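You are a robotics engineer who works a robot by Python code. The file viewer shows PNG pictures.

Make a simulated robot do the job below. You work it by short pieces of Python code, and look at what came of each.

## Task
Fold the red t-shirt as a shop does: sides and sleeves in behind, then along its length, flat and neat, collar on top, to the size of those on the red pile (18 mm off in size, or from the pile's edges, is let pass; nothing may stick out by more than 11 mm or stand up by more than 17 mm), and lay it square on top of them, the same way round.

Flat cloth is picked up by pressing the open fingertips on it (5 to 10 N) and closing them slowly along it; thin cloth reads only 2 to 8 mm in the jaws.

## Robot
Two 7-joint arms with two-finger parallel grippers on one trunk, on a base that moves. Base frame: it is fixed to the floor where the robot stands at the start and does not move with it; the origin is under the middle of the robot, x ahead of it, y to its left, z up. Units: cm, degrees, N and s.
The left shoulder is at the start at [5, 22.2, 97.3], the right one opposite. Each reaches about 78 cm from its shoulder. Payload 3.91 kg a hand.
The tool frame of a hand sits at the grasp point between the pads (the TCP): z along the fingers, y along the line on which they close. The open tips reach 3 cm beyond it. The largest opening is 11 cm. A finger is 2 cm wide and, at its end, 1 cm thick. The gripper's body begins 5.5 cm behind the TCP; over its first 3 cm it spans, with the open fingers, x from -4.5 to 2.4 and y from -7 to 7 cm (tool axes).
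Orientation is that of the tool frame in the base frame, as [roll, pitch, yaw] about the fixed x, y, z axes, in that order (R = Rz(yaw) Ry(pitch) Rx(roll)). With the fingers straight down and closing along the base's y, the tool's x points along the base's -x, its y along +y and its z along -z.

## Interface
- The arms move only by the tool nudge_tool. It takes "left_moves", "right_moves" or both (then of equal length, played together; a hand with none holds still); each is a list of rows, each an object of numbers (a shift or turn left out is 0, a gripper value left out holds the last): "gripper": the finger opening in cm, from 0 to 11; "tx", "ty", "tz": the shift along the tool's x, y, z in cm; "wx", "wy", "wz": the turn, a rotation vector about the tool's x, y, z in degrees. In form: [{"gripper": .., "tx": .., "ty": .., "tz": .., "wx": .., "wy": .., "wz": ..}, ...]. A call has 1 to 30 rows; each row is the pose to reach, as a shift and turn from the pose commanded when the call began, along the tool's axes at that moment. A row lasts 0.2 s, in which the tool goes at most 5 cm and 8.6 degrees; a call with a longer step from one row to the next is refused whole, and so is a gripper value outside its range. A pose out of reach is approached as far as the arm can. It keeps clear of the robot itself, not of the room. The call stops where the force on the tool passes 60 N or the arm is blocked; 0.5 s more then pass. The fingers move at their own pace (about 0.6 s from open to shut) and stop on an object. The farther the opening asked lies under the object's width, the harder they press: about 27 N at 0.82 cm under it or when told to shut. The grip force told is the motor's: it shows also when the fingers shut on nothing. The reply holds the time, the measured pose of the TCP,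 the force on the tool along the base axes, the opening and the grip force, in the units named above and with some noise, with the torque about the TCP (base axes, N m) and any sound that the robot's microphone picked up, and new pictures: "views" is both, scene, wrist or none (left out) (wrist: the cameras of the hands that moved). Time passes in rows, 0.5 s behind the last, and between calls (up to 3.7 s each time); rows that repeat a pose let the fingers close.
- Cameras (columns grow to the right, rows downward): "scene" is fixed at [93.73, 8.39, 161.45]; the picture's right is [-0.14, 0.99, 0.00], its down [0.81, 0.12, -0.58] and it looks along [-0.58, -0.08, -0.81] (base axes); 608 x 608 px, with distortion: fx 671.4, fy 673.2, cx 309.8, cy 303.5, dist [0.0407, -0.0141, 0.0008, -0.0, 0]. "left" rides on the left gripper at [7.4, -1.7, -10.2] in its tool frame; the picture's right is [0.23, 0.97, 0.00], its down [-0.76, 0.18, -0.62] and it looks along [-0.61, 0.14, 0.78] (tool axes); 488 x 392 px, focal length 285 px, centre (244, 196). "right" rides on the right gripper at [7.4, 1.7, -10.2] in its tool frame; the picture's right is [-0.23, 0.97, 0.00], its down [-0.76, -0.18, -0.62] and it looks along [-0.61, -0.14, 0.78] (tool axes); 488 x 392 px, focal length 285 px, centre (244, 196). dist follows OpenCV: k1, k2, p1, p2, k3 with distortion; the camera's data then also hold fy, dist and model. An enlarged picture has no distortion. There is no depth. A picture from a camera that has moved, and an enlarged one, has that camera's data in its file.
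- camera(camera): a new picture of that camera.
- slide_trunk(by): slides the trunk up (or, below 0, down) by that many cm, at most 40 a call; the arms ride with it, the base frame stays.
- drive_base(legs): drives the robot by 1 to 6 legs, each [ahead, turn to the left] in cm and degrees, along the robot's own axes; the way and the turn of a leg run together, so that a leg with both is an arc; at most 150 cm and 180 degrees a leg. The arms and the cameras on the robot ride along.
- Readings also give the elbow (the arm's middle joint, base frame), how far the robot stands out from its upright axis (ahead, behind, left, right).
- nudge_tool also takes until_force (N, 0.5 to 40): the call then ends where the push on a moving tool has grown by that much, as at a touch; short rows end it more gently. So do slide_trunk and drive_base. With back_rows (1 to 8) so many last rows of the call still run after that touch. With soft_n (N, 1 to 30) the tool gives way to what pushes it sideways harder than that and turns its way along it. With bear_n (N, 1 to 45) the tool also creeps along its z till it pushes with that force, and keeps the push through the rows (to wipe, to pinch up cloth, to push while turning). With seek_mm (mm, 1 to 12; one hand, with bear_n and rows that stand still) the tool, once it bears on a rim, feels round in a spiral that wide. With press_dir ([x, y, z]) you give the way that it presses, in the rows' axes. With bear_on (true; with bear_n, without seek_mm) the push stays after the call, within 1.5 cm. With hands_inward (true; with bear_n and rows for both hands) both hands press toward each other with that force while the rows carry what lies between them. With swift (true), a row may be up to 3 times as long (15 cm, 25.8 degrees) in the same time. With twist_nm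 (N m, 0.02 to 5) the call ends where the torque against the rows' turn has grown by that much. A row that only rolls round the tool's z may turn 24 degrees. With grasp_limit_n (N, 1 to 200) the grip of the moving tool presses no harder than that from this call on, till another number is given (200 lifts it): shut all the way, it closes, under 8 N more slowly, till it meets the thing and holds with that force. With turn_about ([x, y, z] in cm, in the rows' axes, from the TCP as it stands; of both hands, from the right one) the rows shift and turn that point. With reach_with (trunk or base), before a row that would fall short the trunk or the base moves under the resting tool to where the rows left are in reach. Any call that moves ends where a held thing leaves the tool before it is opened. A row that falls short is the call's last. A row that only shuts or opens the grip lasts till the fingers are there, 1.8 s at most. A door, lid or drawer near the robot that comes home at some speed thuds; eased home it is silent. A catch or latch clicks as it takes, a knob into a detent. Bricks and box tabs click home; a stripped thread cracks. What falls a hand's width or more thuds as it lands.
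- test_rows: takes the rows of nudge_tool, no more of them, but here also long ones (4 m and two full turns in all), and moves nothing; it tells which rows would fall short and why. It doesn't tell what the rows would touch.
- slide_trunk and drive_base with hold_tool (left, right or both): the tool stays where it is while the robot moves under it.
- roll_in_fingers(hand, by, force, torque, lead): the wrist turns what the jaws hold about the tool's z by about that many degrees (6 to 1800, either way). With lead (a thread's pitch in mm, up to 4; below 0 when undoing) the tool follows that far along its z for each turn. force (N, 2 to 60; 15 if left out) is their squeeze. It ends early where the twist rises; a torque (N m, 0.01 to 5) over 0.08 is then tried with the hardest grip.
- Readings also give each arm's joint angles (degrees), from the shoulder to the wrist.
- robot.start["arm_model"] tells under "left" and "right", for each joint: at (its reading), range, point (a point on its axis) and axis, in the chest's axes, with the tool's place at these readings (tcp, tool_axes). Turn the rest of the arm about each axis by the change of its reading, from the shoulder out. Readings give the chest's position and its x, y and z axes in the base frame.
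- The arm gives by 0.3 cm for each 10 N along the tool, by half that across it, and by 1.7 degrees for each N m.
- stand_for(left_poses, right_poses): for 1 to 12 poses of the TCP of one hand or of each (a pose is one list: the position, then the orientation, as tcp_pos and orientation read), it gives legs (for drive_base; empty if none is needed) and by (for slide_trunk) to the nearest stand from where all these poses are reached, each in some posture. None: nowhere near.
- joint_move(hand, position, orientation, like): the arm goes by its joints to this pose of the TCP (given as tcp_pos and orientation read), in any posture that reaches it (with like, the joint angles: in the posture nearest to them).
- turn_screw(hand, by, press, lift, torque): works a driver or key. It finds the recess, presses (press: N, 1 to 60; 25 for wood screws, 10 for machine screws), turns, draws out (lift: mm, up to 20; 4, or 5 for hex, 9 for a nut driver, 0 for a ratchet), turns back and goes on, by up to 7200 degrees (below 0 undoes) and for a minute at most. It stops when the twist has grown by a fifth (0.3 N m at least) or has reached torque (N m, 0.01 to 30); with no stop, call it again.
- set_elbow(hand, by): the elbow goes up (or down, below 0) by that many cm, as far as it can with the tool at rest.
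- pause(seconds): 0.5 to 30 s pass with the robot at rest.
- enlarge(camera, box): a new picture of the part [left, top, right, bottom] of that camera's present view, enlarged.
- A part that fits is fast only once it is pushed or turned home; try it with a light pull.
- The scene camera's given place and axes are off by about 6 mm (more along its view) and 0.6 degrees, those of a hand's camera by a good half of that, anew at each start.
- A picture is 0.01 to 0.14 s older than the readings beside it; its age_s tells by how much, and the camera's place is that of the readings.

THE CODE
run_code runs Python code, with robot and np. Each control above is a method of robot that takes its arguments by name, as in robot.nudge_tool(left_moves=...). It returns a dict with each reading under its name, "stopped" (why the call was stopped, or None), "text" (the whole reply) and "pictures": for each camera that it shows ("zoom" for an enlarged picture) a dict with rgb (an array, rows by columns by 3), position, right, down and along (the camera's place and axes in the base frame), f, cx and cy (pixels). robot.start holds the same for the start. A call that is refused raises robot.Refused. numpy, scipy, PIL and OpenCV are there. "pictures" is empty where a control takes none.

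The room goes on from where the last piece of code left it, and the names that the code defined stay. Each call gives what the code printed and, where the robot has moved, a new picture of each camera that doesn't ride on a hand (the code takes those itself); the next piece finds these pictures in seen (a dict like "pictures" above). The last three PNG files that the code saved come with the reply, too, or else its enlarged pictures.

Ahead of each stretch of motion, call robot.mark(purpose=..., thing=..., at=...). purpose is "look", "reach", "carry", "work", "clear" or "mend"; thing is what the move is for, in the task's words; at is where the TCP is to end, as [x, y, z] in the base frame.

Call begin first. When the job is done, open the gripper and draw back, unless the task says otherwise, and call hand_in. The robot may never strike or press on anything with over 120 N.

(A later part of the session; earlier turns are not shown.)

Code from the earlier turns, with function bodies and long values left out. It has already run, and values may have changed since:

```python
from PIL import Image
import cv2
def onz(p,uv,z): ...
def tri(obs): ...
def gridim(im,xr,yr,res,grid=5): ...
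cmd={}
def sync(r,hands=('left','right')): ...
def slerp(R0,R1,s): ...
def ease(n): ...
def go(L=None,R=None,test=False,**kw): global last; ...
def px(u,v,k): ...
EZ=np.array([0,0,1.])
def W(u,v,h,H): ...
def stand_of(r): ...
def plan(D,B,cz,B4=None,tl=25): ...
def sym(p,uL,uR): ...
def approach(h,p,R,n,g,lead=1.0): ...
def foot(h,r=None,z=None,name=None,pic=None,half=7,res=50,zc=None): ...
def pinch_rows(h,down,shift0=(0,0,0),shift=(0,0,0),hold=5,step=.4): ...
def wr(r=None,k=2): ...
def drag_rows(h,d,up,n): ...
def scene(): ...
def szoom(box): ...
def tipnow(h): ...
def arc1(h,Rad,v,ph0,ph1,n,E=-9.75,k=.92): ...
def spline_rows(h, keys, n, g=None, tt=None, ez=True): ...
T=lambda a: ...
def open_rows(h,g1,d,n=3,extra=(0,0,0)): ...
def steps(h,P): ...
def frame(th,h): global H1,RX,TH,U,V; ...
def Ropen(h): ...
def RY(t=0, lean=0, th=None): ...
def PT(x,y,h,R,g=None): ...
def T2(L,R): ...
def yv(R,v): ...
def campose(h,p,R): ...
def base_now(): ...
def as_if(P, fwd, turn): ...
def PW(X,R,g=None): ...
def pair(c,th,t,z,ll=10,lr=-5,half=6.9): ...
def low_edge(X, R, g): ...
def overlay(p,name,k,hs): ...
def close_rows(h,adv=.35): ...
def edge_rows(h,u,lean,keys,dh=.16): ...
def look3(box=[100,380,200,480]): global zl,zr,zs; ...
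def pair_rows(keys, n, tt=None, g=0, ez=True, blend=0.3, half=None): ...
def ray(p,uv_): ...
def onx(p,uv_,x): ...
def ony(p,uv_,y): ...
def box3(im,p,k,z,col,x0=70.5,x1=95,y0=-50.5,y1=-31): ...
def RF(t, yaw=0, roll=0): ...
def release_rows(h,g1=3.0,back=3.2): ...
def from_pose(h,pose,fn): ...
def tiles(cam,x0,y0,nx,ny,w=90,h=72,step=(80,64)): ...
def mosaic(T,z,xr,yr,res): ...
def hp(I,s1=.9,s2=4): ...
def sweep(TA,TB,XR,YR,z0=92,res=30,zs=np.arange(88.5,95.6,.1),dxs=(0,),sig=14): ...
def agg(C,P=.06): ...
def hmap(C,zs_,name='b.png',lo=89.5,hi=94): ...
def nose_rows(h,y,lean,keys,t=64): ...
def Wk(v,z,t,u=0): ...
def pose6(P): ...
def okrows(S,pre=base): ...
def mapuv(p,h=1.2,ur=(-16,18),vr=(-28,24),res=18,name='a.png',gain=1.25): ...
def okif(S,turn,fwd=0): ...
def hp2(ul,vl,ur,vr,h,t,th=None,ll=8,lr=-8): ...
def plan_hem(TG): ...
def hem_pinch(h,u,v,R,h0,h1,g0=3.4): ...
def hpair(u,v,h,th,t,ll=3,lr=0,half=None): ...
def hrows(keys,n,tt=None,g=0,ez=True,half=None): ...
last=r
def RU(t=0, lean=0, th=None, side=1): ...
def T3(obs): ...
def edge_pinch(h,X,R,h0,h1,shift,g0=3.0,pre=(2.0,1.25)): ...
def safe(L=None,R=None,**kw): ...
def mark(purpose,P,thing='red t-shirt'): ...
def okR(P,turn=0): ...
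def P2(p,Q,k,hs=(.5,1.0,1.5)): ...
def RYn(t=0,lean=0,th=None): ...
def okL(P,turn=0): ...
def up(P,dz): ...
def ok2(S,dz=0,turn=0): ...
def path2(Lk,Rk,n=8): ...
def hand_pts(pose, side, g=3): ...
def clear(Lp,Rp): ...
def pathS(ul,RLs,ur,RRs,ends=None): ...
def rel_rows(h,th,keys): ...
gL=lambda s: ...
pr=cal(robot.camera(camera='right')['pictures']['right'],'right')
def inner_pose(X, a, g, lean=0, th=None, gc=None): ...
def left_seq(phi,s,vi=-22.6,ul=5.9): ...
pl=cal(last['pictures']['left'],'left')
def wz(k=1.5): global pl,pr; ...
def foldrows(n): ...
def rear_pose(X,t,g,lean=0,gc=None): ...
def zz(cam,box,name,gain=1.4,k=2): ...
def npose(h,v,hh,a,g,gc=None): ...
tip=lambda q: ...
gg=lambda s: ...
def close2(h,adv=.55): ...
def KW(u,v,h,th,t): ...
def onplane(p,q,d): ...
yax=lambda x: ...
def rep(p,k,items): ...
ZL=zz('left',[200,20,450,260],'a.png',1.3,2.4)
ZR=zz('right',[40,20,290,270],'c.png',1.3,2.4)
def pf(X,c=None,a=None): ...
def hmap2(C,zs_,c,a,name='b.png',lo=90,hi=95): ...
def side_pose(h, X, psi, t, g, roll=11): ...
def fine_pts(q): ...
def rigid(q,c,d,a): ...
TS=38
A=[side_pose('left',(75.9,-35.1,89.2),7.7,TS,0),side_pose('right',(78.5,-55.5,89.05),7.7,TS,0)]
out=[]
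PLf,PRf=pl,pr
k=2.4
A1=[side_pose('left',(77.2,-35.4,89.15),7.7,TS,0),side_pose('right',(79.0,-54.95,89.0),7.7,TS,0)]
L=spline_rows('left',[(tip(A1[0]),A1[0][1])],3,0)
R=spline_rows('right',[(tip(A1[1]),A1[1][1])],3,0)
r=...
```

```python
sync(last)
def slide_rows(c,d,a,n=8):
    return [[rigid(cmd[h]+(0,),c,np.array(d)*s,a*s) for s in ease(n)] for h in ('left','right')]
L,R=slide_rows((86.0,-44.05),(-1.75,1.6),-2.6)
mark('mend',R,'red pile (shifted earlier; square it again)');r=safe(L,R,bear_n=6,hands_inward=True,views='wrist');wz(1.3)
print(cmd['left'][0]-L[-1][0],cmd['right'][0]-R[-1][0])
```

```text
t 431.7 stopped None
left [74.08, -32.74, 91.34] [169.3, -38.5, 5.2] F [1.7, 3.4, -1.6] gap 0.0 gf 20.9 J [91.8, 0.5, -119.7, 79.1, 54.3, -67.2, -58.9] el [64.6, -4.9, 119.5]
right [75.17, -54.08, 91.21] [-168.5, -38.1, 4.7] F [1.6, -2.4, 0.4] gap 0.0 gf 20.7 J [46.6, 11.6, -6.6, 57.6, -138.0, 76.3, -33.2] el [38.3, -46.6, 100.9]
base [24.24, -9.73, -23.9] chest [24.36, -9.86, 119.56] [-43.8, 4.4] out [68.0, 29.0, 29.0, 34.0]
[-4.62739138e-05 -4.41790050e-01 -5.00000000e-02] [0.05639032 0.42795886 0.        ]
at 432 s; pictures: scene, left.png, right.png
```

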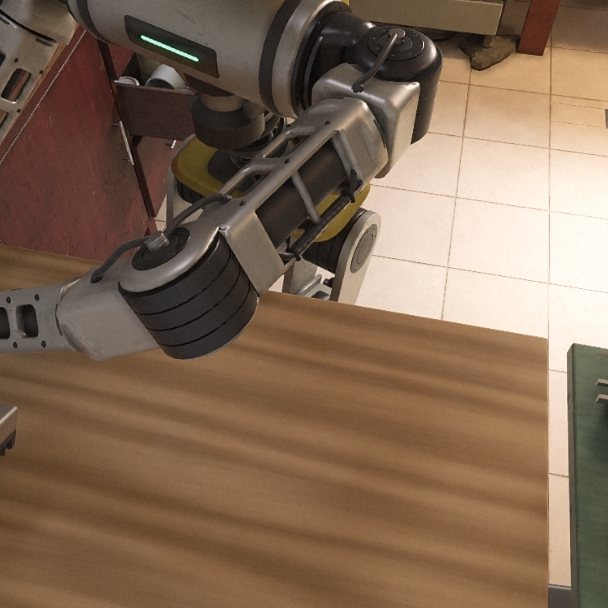

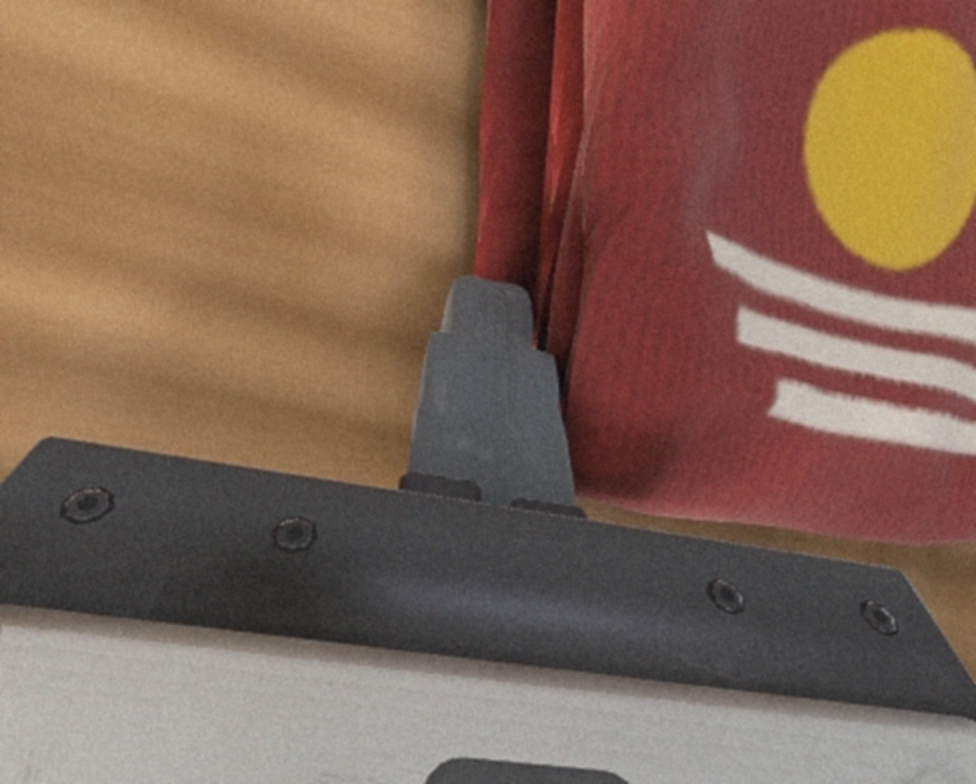

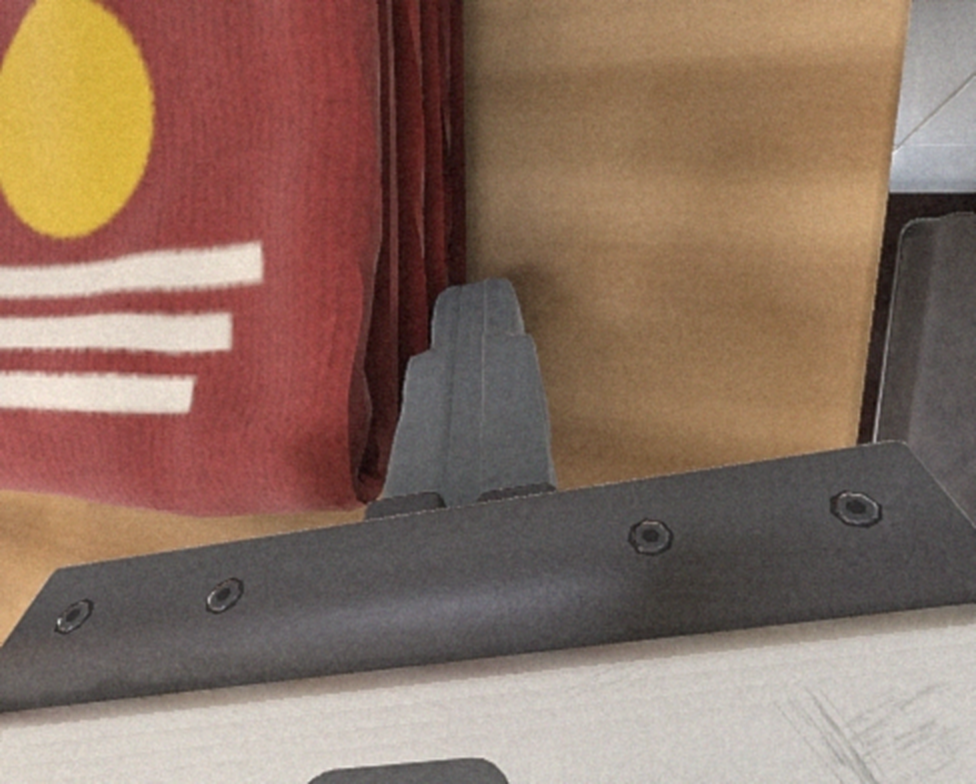

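```python
rep(pl,2,[('upper L side',(537,295),(88.3,88.8)),('upper L side mid',(546,150),(88.3,88.8)),('upper L side far',(556,10),(88.3,88.8)),('lower L',(476,265),(86.5,87)),('lower L far',(489,10),(86.5,87))])
rep(pr,2,[('upper R side',(446,280),(88.3,88.8)),('upper R side far',(440,10),(88.3,88.8)),('lower R',(467,270),(86.5,87)),('lower R far',(463,10),(86.5,87))])
print('stripe ends',onz(pl,px(707,231,2),92.8).round(1),onz(pr,px(260,242,2),92.3).round(1),onz(pl,px(778,379,2),93.1).round(1),onz(pr,px(194,379,2),92.3).round(1))
print('circle bottom',tri([(pl,px(897,269,2)),(pr,px(68,238,2))]),'before',tri([(PLf,px(928,234,2)),(PRf,px(20,231,2))]))
zl=zz('left',[210,0,380,270],'a.png',1.6);zr=zz('right',[130,0,300,270],'c.png',1.8)
```

```text
upper L side [(76.8, -34.8, 88.3), (76.7, -34.6, 88.8)]
upper L side mid [(81.0, -34.4, 88.3), (80.7, -34.3, 88.8)]
upper L side far [(85.0, -34.1, 88.3), (84.6, -33.9, 88.8)]
lower L [(77.7, -33.3, 86.5), (77.6, -33.2, 87.0)]
lower L far [(85.5, -32.5, 86.5), (85.2, -32.4, 87.0)]
upper R side [(78.0, -52.2, 88.3), (78.0, -52.3, 88.8)]
upper R side far [(85.5, -51.8, 88.3), (85.1, -52.0, 88.8)]
lower R [(78.6, -52.1, 86.5), (78.5, -52.3, 87.0)]
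lower R far [(86.5, -51.8, 86.5), (86.2, -52.0, 87.0)]
stripe ends [ 78.1 -37.   92.8] [ 78.4 -49.1  92.3] [ 75.1 -39.2  93.1] [ 75.2 -47.2  92.3]
circle bottom (array([ 78.69, -43.22,  92.3 ]), [0.04, 0.04]) before (array([ 80.16, -44.9 ,  92.36]), [0.02, 0.02])
at 432 s; pictures: a.png, c.png
```

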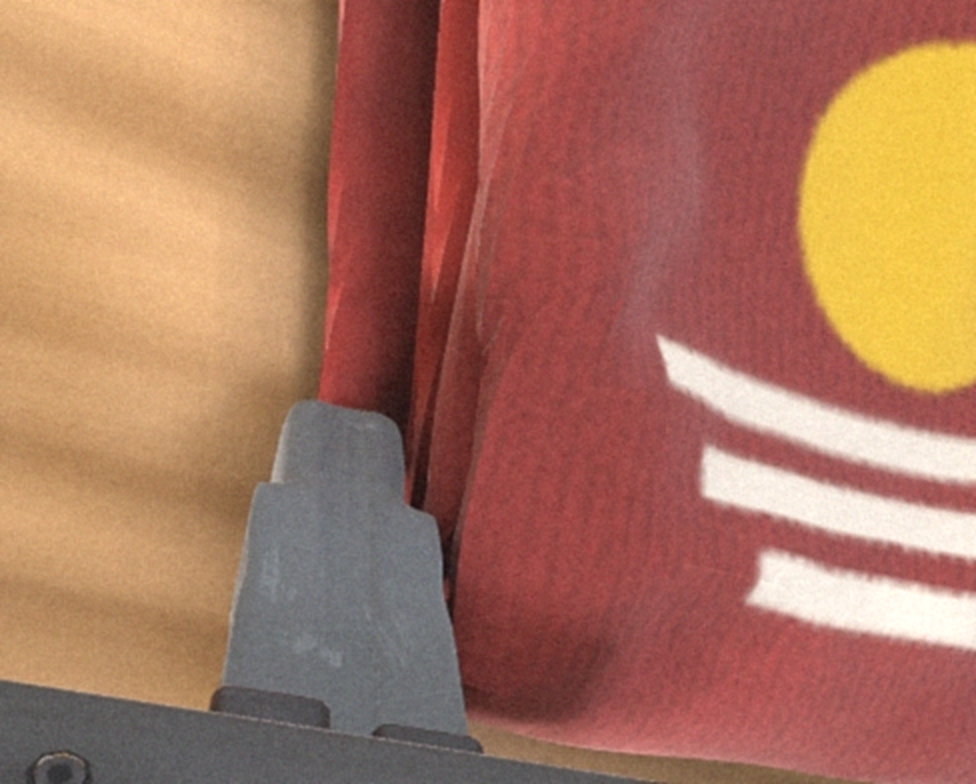

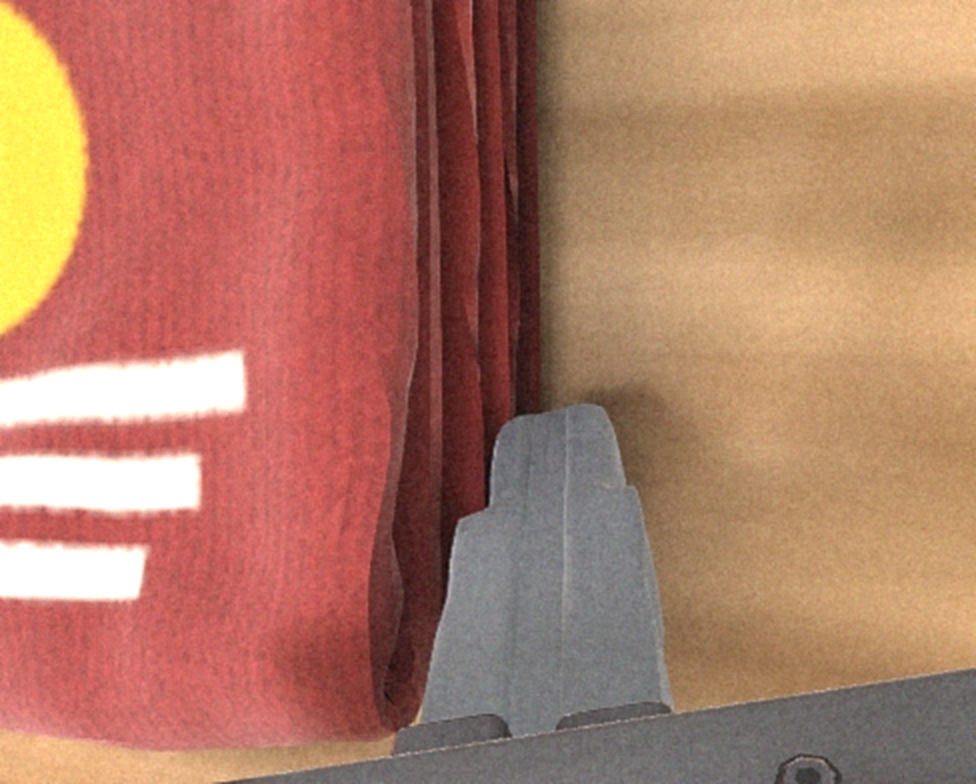

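```python
sync(last)
B0=[side_pose('left',(75.4,-32.55,87.15),4.7,TS,0,13),side_pose('right',(76.8,-53.7,87.15),4.7,TS,0,13)]
out=[]
for h,q,s,o in (('left',B0[0],1,1.6),('right',B0[1],-1,1.3)):
    t0=tipnow(h);out.append(spline_rows(h,[(t0+np.array([0,s*o,0]),slerp(cmd[h][1],q[1],.4)),(tip(q)+EZ*1.4,q[1]),(tip(q),q[1])],8,0,[.4,.7,1]))
print(steps('left',out[0]),steps('right',out[1]),[round(float(fine_pts(o[-1])[:,2].min()),1) for o in out])
mark('mend',out[1],'red pile (shifted earlier; slide it back to its place)');r=safe(out[0],out[1],views='wrist');wz(1.3)
```

```text
(0.62, 0.97) (0.57, 0.54) [89.7, 89.7]
t 433.8 stopped None
left [73.62, -31.09, 89.26] [166.5, -38.0, 4.7] F [3.0, 1.0, -0.5] gap 0.0 gf 21.4 J [90.1, 4.3, -121.3, 84.3, 48.3, -64.3, -54.8] el [65.4, -3.1, 118.6]
right [75.28, -55.4, 89.2] [-167.1, -38.2, 4.5] F [0.0, 2.5, 0.7] gap 0.0 gf 21.8 J [48.6, 12.2, -6.3, 49.6, -135.3, 73.2, -38.6] el [38.7, -47.1, 101.8]
base [24.24, -9.73, -23.9] chest [24.36, -9.86, 119.56] [-43.8, 4.4] out [68.0, 29.0, 29.0, 35.0]
at 434 s; pictures: scene, left.png, right.png
```

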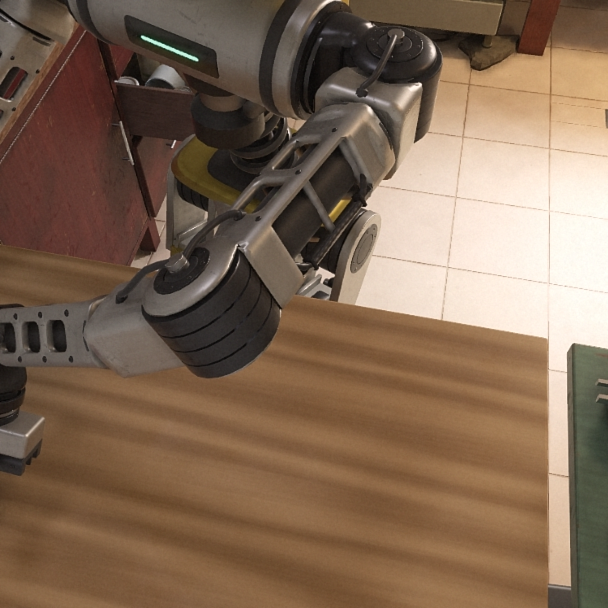

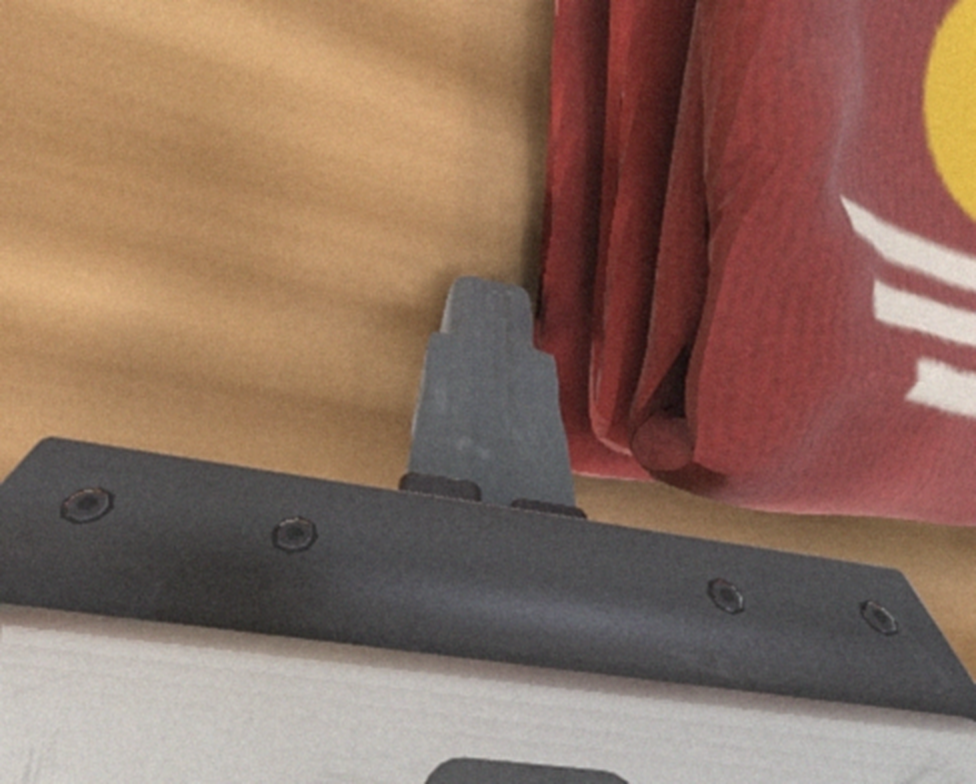

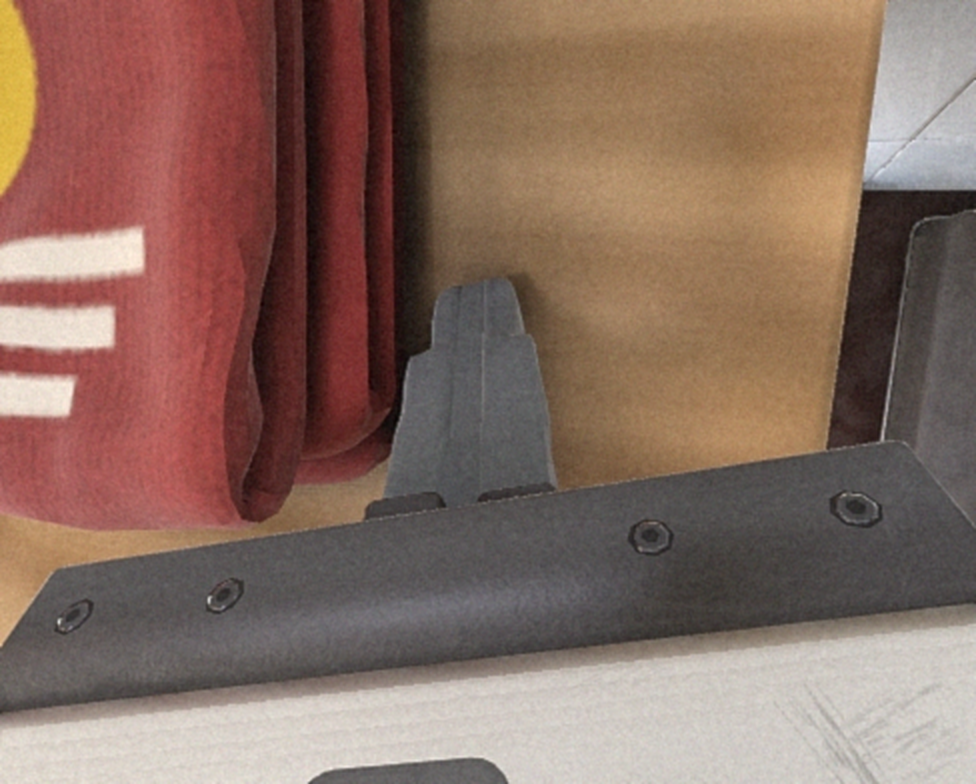

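```python
print(pl['position'].round(1),pr['position'].round(1))
rep(pl,2,[('upper L side',(593,300),(88.3,88.8)),('upper L side mid',(601,150),(88.3,88.8)),('upper L side far',(609,10),(88.3,88.8)),('upper L nose',(598,440),(88.3,88.8)),('lower L',(540,300),(86.5,87)),('lower L far',(555,10),(86.5,87)),('lower nose',(600,476),(86.5,87))])
rep(pr,2,[('upper R side',(393,300),(88.3,88.8)),('upper R side far',(391,10),(88.3,88.8)),('upper R corner',(350,448),(88.3,88.8)),('lower R',(404,200),(86.5,87)),('lower R far',(404,10),(86.5,87)),('lower R corner',(350,478),(86.5,87))])
print('stripe ends',onz(pl,px(841,195,2),92.8).round(1),onz(pr,px(142,228,2),92.3).round(1),onz(pl,px(920,359,2),93.1).round(1),onz(pr,px(75,376,2),92.3).round(1))
zl=zz('left',[240,30,420,270],'a.png',1.6);zr=zz('right',[70,30,250,280],'c.png',1.8)
```

```text
[ 73.4 -27.2 101.6] [ 75.8 -59.6 101.3]
upper L side [(76.0, -34.1, 88.3), (75.9, -33.9, 88.8)]
upper L side mid [(79.8, -33.9, 88.3), (79.6, -33.6, 88.8)]
upper L side far [(83.4, -33.6, 88.3), (83.0, -33.4, 88.8)]
upper L nose [(72.4, -34.8, 88.3), (72.4, -34.5, 88.8)]
lower L [(76.1, -33.4, 86.5), (76.0, -33.2, 87.0)]
lower L far [(84.2, -32.8, 86.5), (83.8, -32.6, 87.0)]
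lower nose [(71.2, -36.0, 86.5), (71.3, -35.7, 87.0)]
upper R side [(77.3, -52.8, 88.3), (77.3, -53.1, 88.8)]
upper R side far [(84.5, -52.5, 88.3), (84.1, -52.8, 88.8)]
upper R corner [(73.5, -51.6, 88.3), (73.6, -51.9, 88.8)]
lower R [(80.4, -52.1, 86.5), (80.2, -52.4, 87.0)]
lower R far [(85.6, -52.0, 86.5), (85.3, -52.2, 87.0)]
lower R corner [(72.2, -50.5, 86.5), (72.4, -50.9, 87.0)]
stripe ends [ 78.1 -37.   92.8] [ 78.4 -49.1  92.3] [ 75.1 -39.3  93.1] [ 75.2 -47.2  92.3]
at 434 s; pictures: a.png, c.png
```

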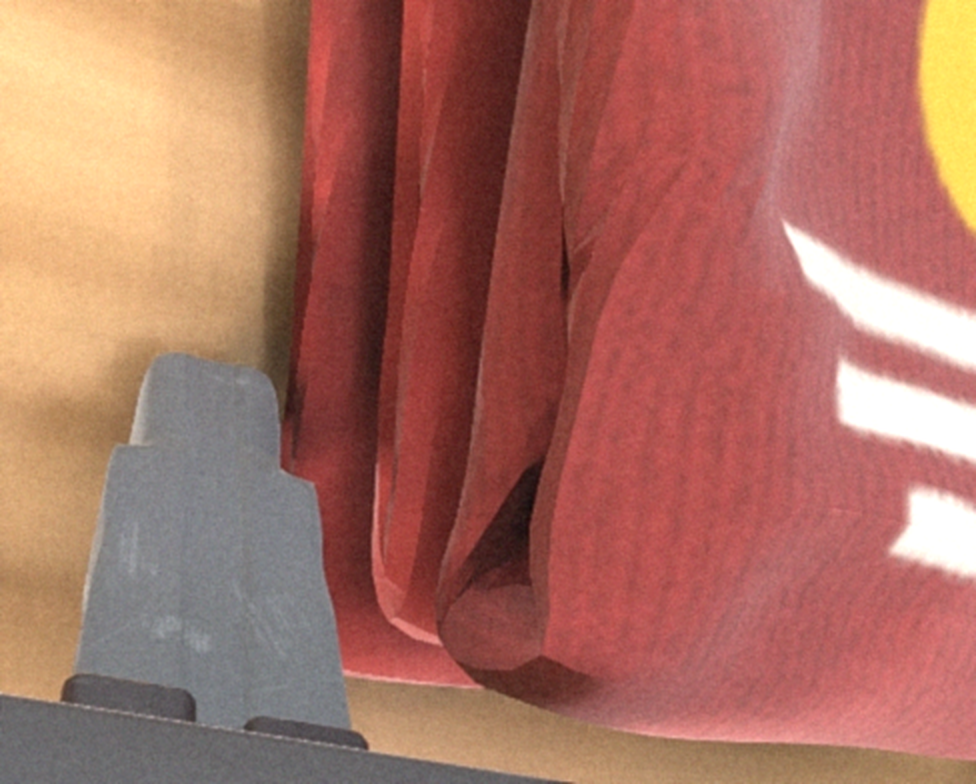

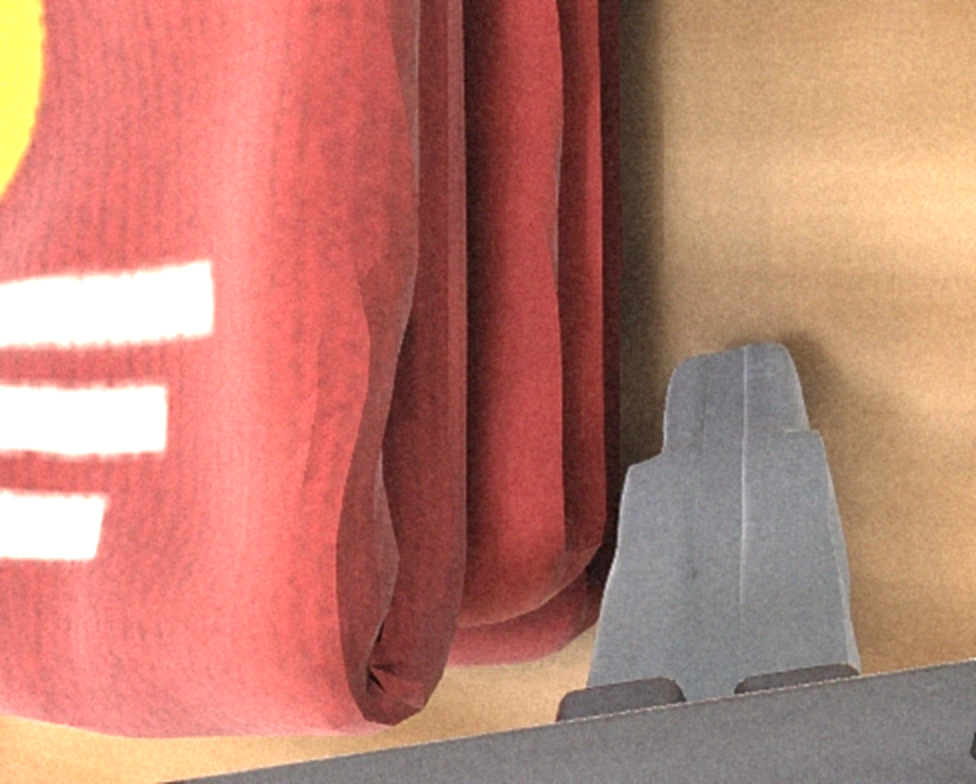

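```python
sync(last)
B1=[side_pose('left',(75.4,-33.8,87.15),4.7,TS,0,14),side_pose('right',(76.8,-51.9,87.2),4.7,TS,0,17)]
out=[]
for h,q in zip(('left','right'),B1):
    P=spline_rows(h,[(tip(q),q[1])],4,0);P+=[rigid(q,(84.5,-42.3),np.array((-2.3,1.5))*s,-2.6*s) for s in ease(9)];out.append(P)
print(steps('left',out[0]),steps('right',out[1]),[round(float(hand_pts(o[-1],h,0)[:,2].min()),2) for o,h in zip(out,('left','right'))])
mark('mend',out[1],'red pile (shifted earlier; slide it back to its place)');r=safe(out[0],out[1],views='wrist');wz(1.3)
```

```text
(0.38, 0.37) (0.49, 1.28) [86.04, 85.99]
t 436.8 stopped None
left [72.01, -29.86, 89.24] [167.2, -37.8, 2.4] F [3.3, 11.1, 1.7] gap 0.0 gf 21.1 J [90.8, 6.4, -121.7, 90.1, 46.4, -65.6, -53.2] el [65.8, -2.1, 119.0]
right [72.43, -52.65, 89.41] [-164.1, -37.8, 2.4] F [-1.2, -10.8, 0.3] gap 0.0 gf 20.9 J [39.8, 12.3, -4.5, 65.2, -135.6, 78.9, -31.8] el [35.9, -46.0, 98.5]
base [24.24, -9.73, -23.9] chest [24.35, -9.86, 119.59] [-43.8, 4.4] out [65.0, 29.0, 30.0, 34.0]
at 437 s; pictures: scene, left.png, right.png
```

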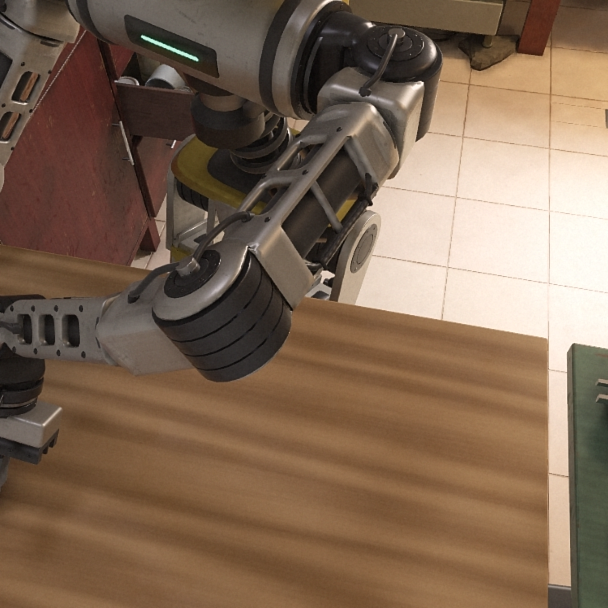

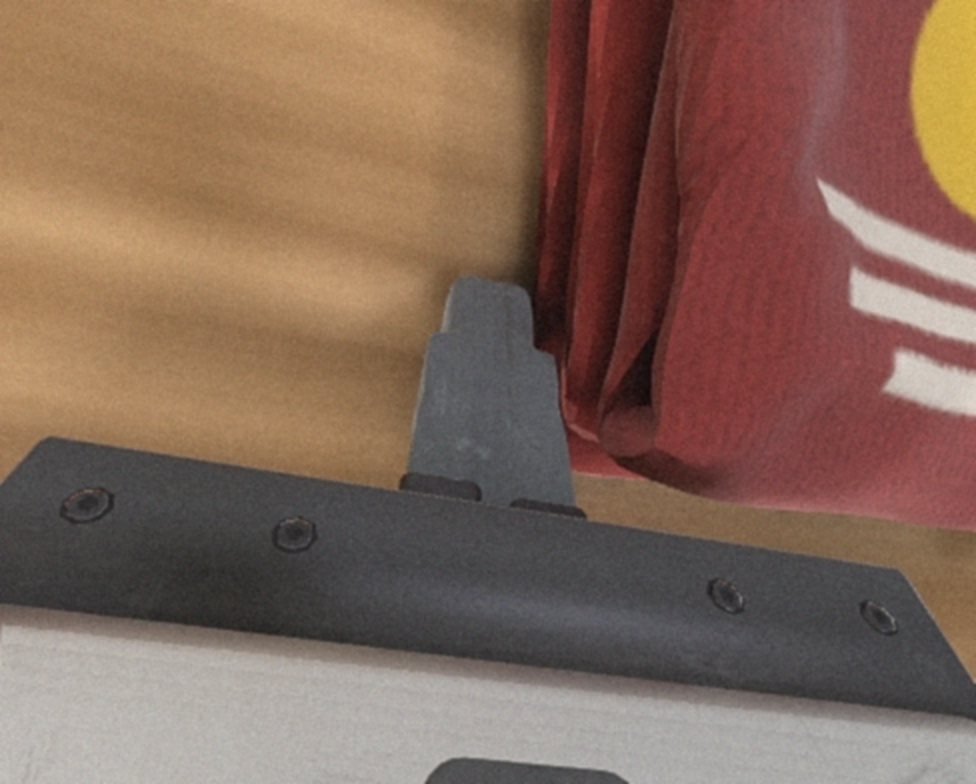

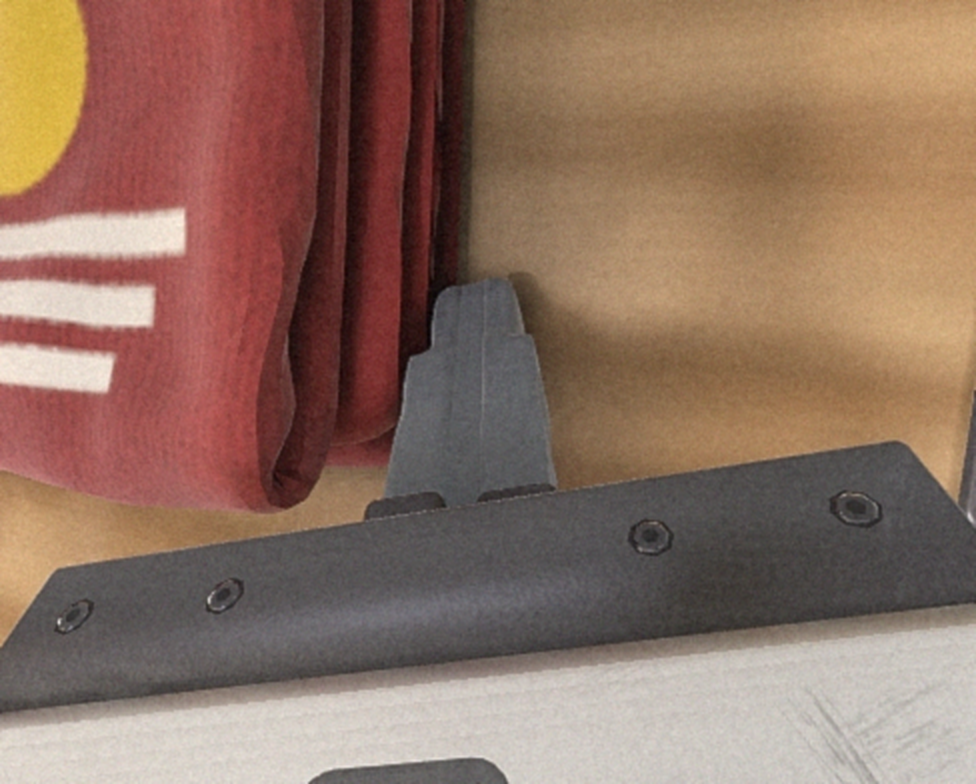

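```python
rep(pl,2,[('upper L side',(567,300),(88.3,88.8)),('upper L side far',(590,10),(88.3,88.8)),('upper L nose',(580,432),(88.3,88.8)),('lower L',(537,285),(86.5,87)),('lower L far',(551,10),(86.5,87)),('lower nose',(600,474),(86.5,87))])
rep(pr,2,[('upper R side',(428,300),(88.3,88.8)),('upper R side far',(443,10),(88.3,88.8)),('upper R corner',(350,445),(88.3,88.8)),('lower R',(460,250),(86.5,87)),('lower R far',(466,10),(86.5,87)),('lower R corner',(350,468),(86.5,87))])
a_,b_=onz(pl,px(816,177,2),92.8),onz(pr,px(185,208,2),92.3);print('stripe ends',a_.round(1),b_.round(1),np.degrees(np.arctan2(b_[0]-a_[0],a_[1]-b_[1])).round(1),(a_+b_)/2)
```

```text
upper L side [(74.2, -32.2, 88.3), (74.1, -32.0, 88.8)]
upper L side far [(81.5, -32.1, 88.3), (81.1, -31.9, 88.8)]
upper L nose [(70.8, -32.9, 88.3), (70.9, -32.6, 88.8)]
lower L [(74.8, -32.1, 86.5), (74.7, -31.9, 87.0)]
lower L far [(82.4, -31.8, 86.5), (82.1, -31.6, 87.0)]
lower nose [(69.5, -34.6, 86.5), (69.5, -34.3, 87.0)]
upper R side [(74.5, -50.9, 88.3), (74.4, -51.1, 88.8)]
upper R side far [(81.5, -51.1, 88.3), (81.2, -51.4, 88.8)]
upper R corner [(70.6, -48.6, 88.3), (70.7, -48.9, 88.8)]
lower R [(76.1, -50.9, 86.5), (76.0, -51.1, 87.0)]
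lower R far [(82.5, -50.9, 86.5), (82.2, -51.2, 87.0)]
lower R corner [(69.6, -47.4, 86.5), (69.7, -47.7, 87.0)]
stripe ends [ 76.4 -35.2  92.8] [ 76.  -47.2  92.3] -2.0 [ 76.23632057 -41.20219359  92.55      ]
at 437 s; pictures: none, as the robot has not moved
```

```python
out=[]
for h,s in (('left',1),('right',-1)):
    q=cmd[h]+(0,);P=[rigid(q,(82.4,-41.5),np.array((0,.75))*f,.9*f) for f in ease(4)]
    e=P[-1];P+=[(e[0]+np.array([0,s*d,z]),e[1],0) for d,z in ((.6,0),(1.2,.3),(1.5,1.5),(1.5,3.5))];out.append(P)
mark('mend',out[1],'red pile (shifted earlier; slide it back to its place)');r=safe(out[0],out[1],views='wrist');wz(1.3);PLg,PRg=pl,pr
TLa=tiles('left',250,0,3,5,step=(74,48));TRa=tiles('right',0,0,3,5,step=(70,48))
print(pl['position'].round(1),pr['position'].round(1))
```

```text
t 438.9 stopped None
left [71.61, -28.17, 92.78] [166.0, -37.7, 2.8] F [0.4, 2.8, -0.7] gap 0.0 gf 21.7 J [96.3, 10.6, -121.0, 98.3, 48.3, -67.1, -52.3] el [66.4, -0.0, 121.8]
right [72.72, -52.84, 92.87] [-162.8, -37.6, 3.1] F [-0.1, 1.9, -1.0] gap 0.0 gf 21.1 J [43.3, 13.1, -4.7, 65.8, -133.9, 83.5, -30.4] el [36.9, -46.8, 99.9]
base [24.24, -9.73, -23.9] chest [24.36, -9.85, 119.61] [-43.8, 4.4] out [66.0, 29.0, 32.0, 35.0]
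[ 71.6 -24.2 105.1] [ 73.5 -57.8 104.7]
at 439 s; pictures: scene, left.png, right.png
```

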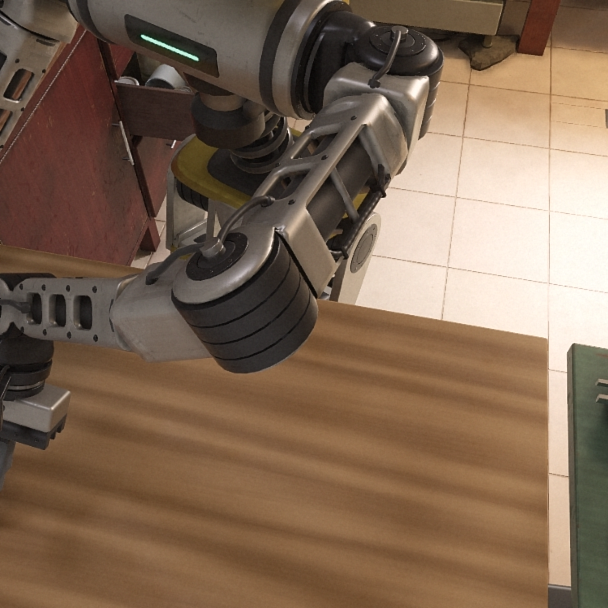

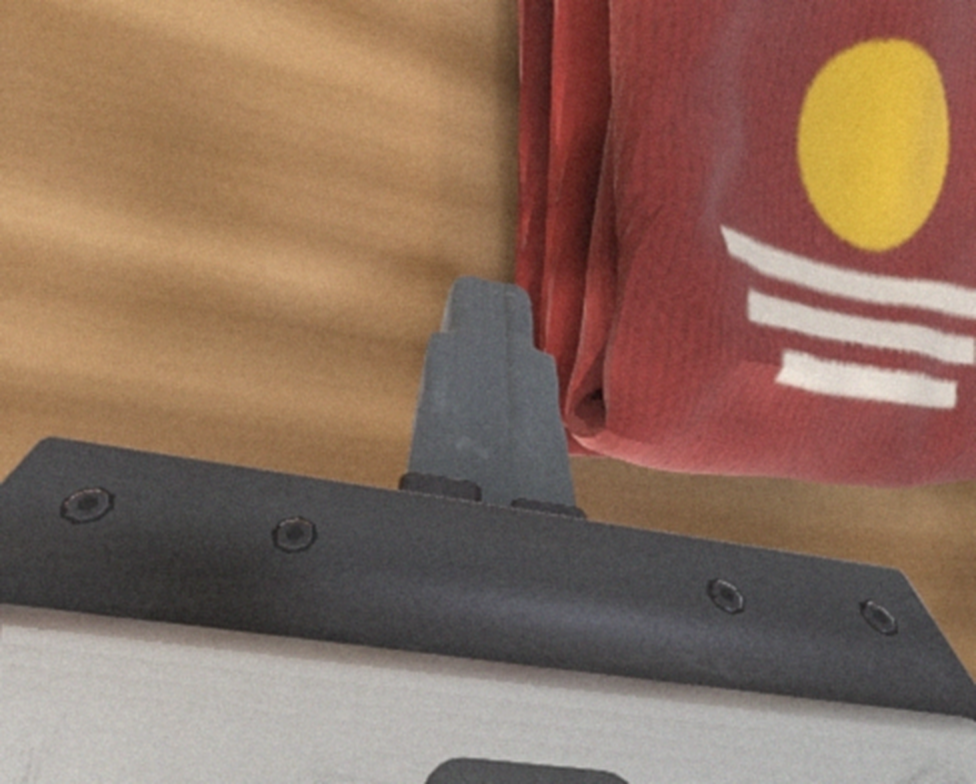

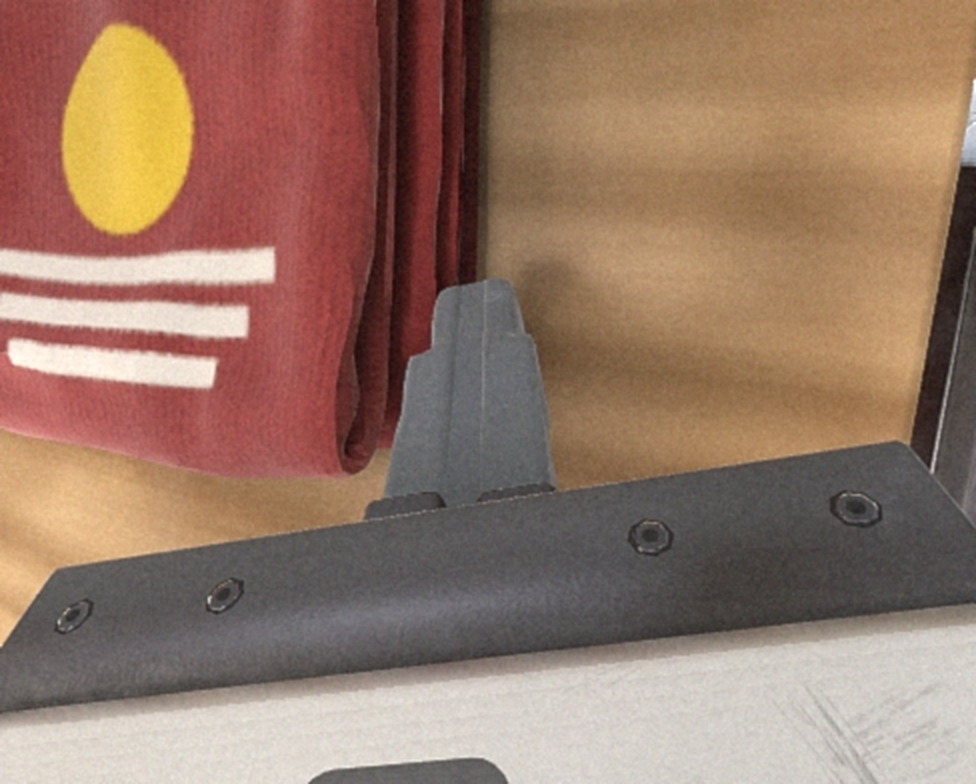

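```python
sync(last)
L=spline_rows('left',[((74.3,-29.3,95),RF(45,1,-7)),((76.5,-31,98.5),RF(52))],7,0,[.5,1])
R=spline_rows('right',[((75.2,-51.5,95),RF(45,1,8)),((76.5,-50,98.5),RF(52))],7,0,[.5,1])
print(min(clear(a,b) for a,b in zip(L,R)))
mark('reach',L,'folded red t-shirt (to press it flat)');r=safe(L,R,views='wrist');wz(1.3);PLh,PRh=pl,pr
TLb=tiles('left',205,0,4,6,step=(64,50));TRb=tiles('right',0,0,4,6,step=(64,50))
print(pl['position'].round(1),pr['position'].round(1))
```

```text
8.0
t 440.6 stopped None
left [74.11, -31.06, 100.36] [-179.6, -51.9, 0.1] F [0.6, 3.0, -0.4] gap 0.0 gf 21.3 J [102.5, -2.0, -119.5, 85.7, 56.5, -83.4, -59.6] el [63.5, -5.8, 125.1]
right [74.09, -49.96, 100.34] [179.6, -52.3, 0.4] F [-0.2, 1.1, 1.0] gap 0.0 gf 21.0 J [35.8, 11.6, -10.9, 91.9, -152.4, 73.0, -9.0] el [34.8, -44.9, 97.1]
base [24.24, -9.73, -23.9] chest [24.36, -9.85, 119.66] [-43.8, 4.4] out [65.0, 29.0, 29.0, 34.0]
[ 70.7 -29.5 112.8] [ 70.8 -52.  112.6]
at 441 s; pictures: scene, left.png, right.png
```

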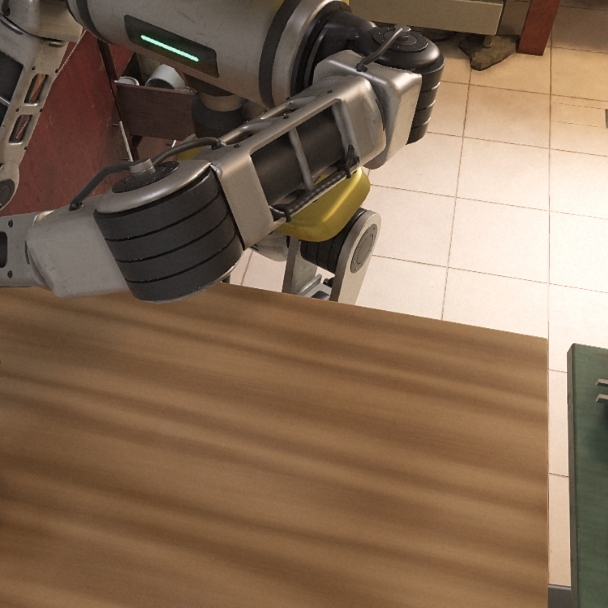

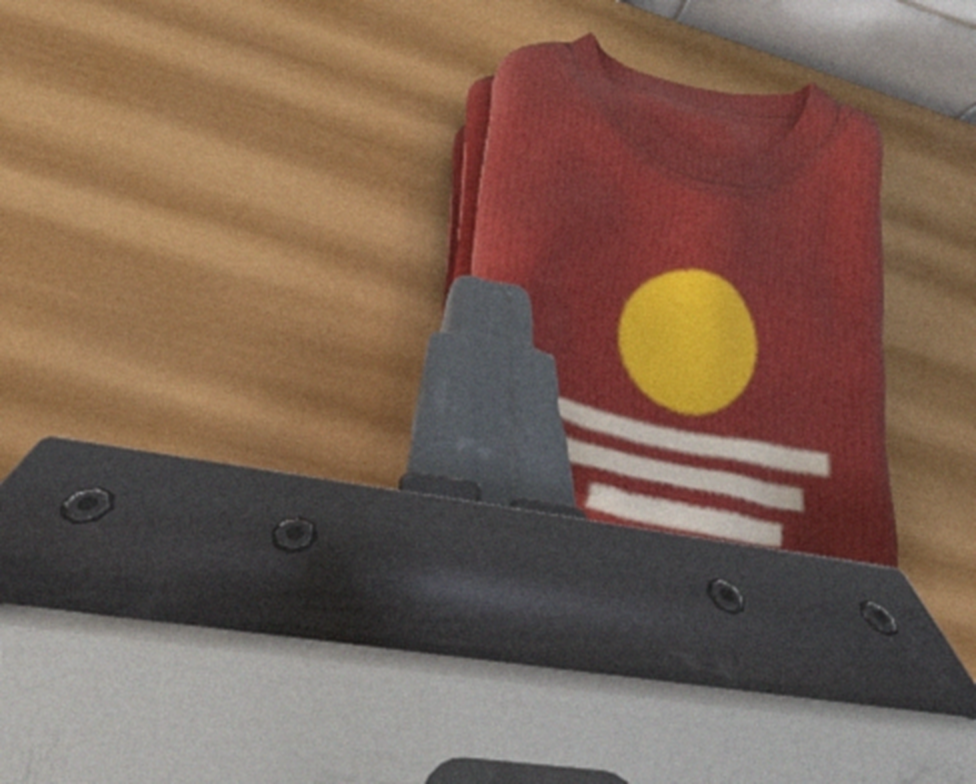

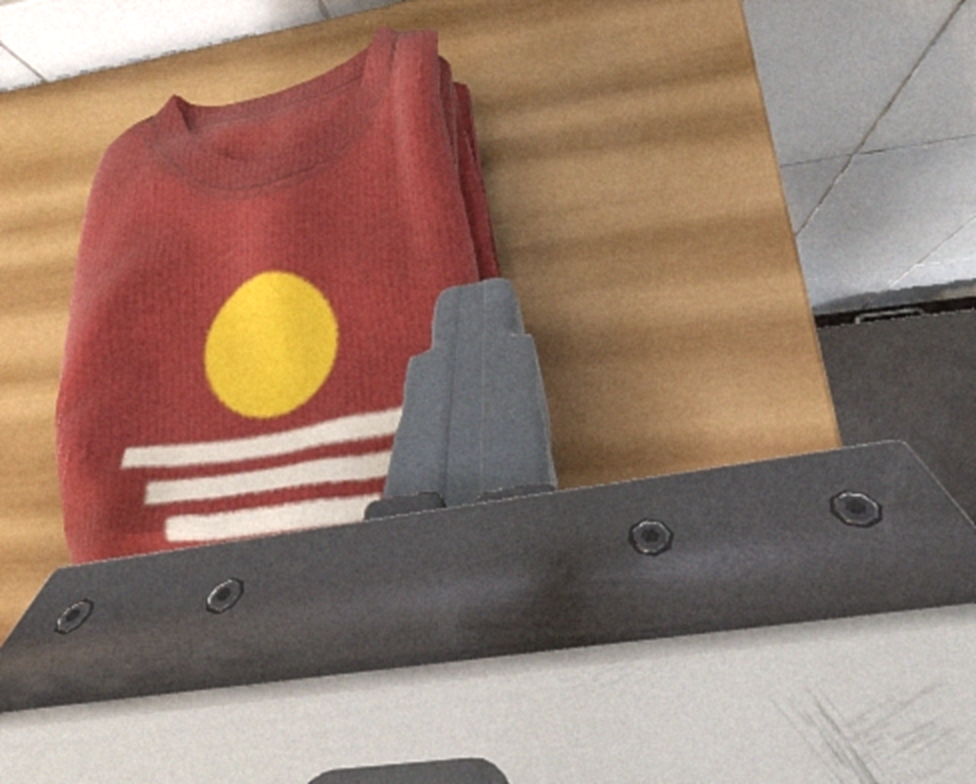

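```python
XR,YR=(67,98),(-54,-28);RES=30
def prep(T,z0=92.3):
    A=mosaic(T,z0,XR,YR,RES);S=cv2.GaussianBlur(A,(0,0),2)
    red=(S[...,0]>1.75*S[...,1])&(S[...,0]>30);prn=(S[...,0]>125)&(S[...,0]>S[...,2]+4)&(S[...,1]>110)
    m=cv2.erode(cv2.morphologyEx((red|prn).astype(np.uint8),cv2.MORPH_CLOSE,np.ones((9,9))),np.ones((9,9))).astype(np.float32)
    return dict(a=(hp(A)*m).astype(np.float32),m=m,c=np.array(T[0]['position']),A=A,z0=z0)
def msweep(Vs,pairs,zs,sig=13,dxs=(-.1,-.05,0,.05,.1)):
    xs=np.arange(XR[1],XR[0],-1/RES);ys=np.arange(YR[1],YR[0],-1/RES);X,Y=np.meshgrid(xs,ys,indexing='ij')
    def warp(v,key,z,dx=0):
        c=v['c'];s=(c[2]-v['z0'])/(c[2]-z);x=c[0]+(X-c[0])*s+dx;y=c[1]+(Y-c[1])*s
        return cv2.remap(v[key],((YR[1]-y)*RES).astype(np.float32),((XR[1]-x)*RES).astype(np.float32),cv2.INTER_LINEAR)
    out=[]
    for i,j in pairs:
        C=[]
        for z in zs:
            wa=warp(Vs[i],'a',z)
            C.append([cv2.GaussianBlur(cv2.resize(wa*warp(Vs[j],'a',z,dx),None,fx=1/6,fy=1/6,interpolation=cv2.INTER_AREA),(0,0),sig/6) for dx in dxs])
        out.append(np.array(C))
    return out
Vs=[prep(T) for T in (TLa,TLb,TRa,TRb)];zs_=np.arange(89.5,95.3,.06)
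pairs=[(0,1),(0,3),(1,3),(2,3),(1,2)];DX=(-.2,-.13,-.065,0,.065,.13,.2)
Cs=msweep(Vs,pairs,zs_,dxs=DX)
for p_,C in zip(pairs,Cs): print(p_,[round(float(np.mean(np.sort(C[:,d].max(0).ravel())[-4000:])),2) for d in range(len(DX))])
def hshow(C,name,lo=90.5,hi=94.3,thr=.2):
    k=agg(C,.035).argmin(0);Hh=zs_[k];cf=np.take_along_axis(C,k[None],0)[0]
    col=cv2.applyColorMap((np.clip((Hh-lo)/(hi-lo),0,1)*255).astype(np.uint8),cv2.COLORMAP_TURBO)[...,::-1].copy();col[cf<thr]=60
    return gridim(cv2.resize(col,None,fx=3,fy=3,interpolation=cv2.INTER_NEAREST),XR,YR,15,5),Hh,cf
res=[hshow(C.max(1),None) for C in Cs]
w,h_=res[0][0].size;o=Image.new('RGB',(w*3,h_*2))
for i,q in enumerate(res): o.paste(q[0],(w*(i%3),h_*(i//3)))
o.save('b.png')
```

```text
(0, 1) [0.26, 0.32, 0.36, 0.38, 0.38, 0.32, 0.25]
(0, 3) [0.21, 0.25, 0.29, 0.32, 0.35, 0.37, 0.37]
(1, 3) [0.37, 0.38, 0.41, 0.47, 0.54, 0.56, 0.51]
(2, 3) [0.34, 0.36, 0.4, 0.45, 0.47, 0.45, 0.43]
(1, 2) [0.33, 0.34, 0.36, 0.39, 0.42, 0.42, 0.37]
at 441 s; pictures: b.png
```

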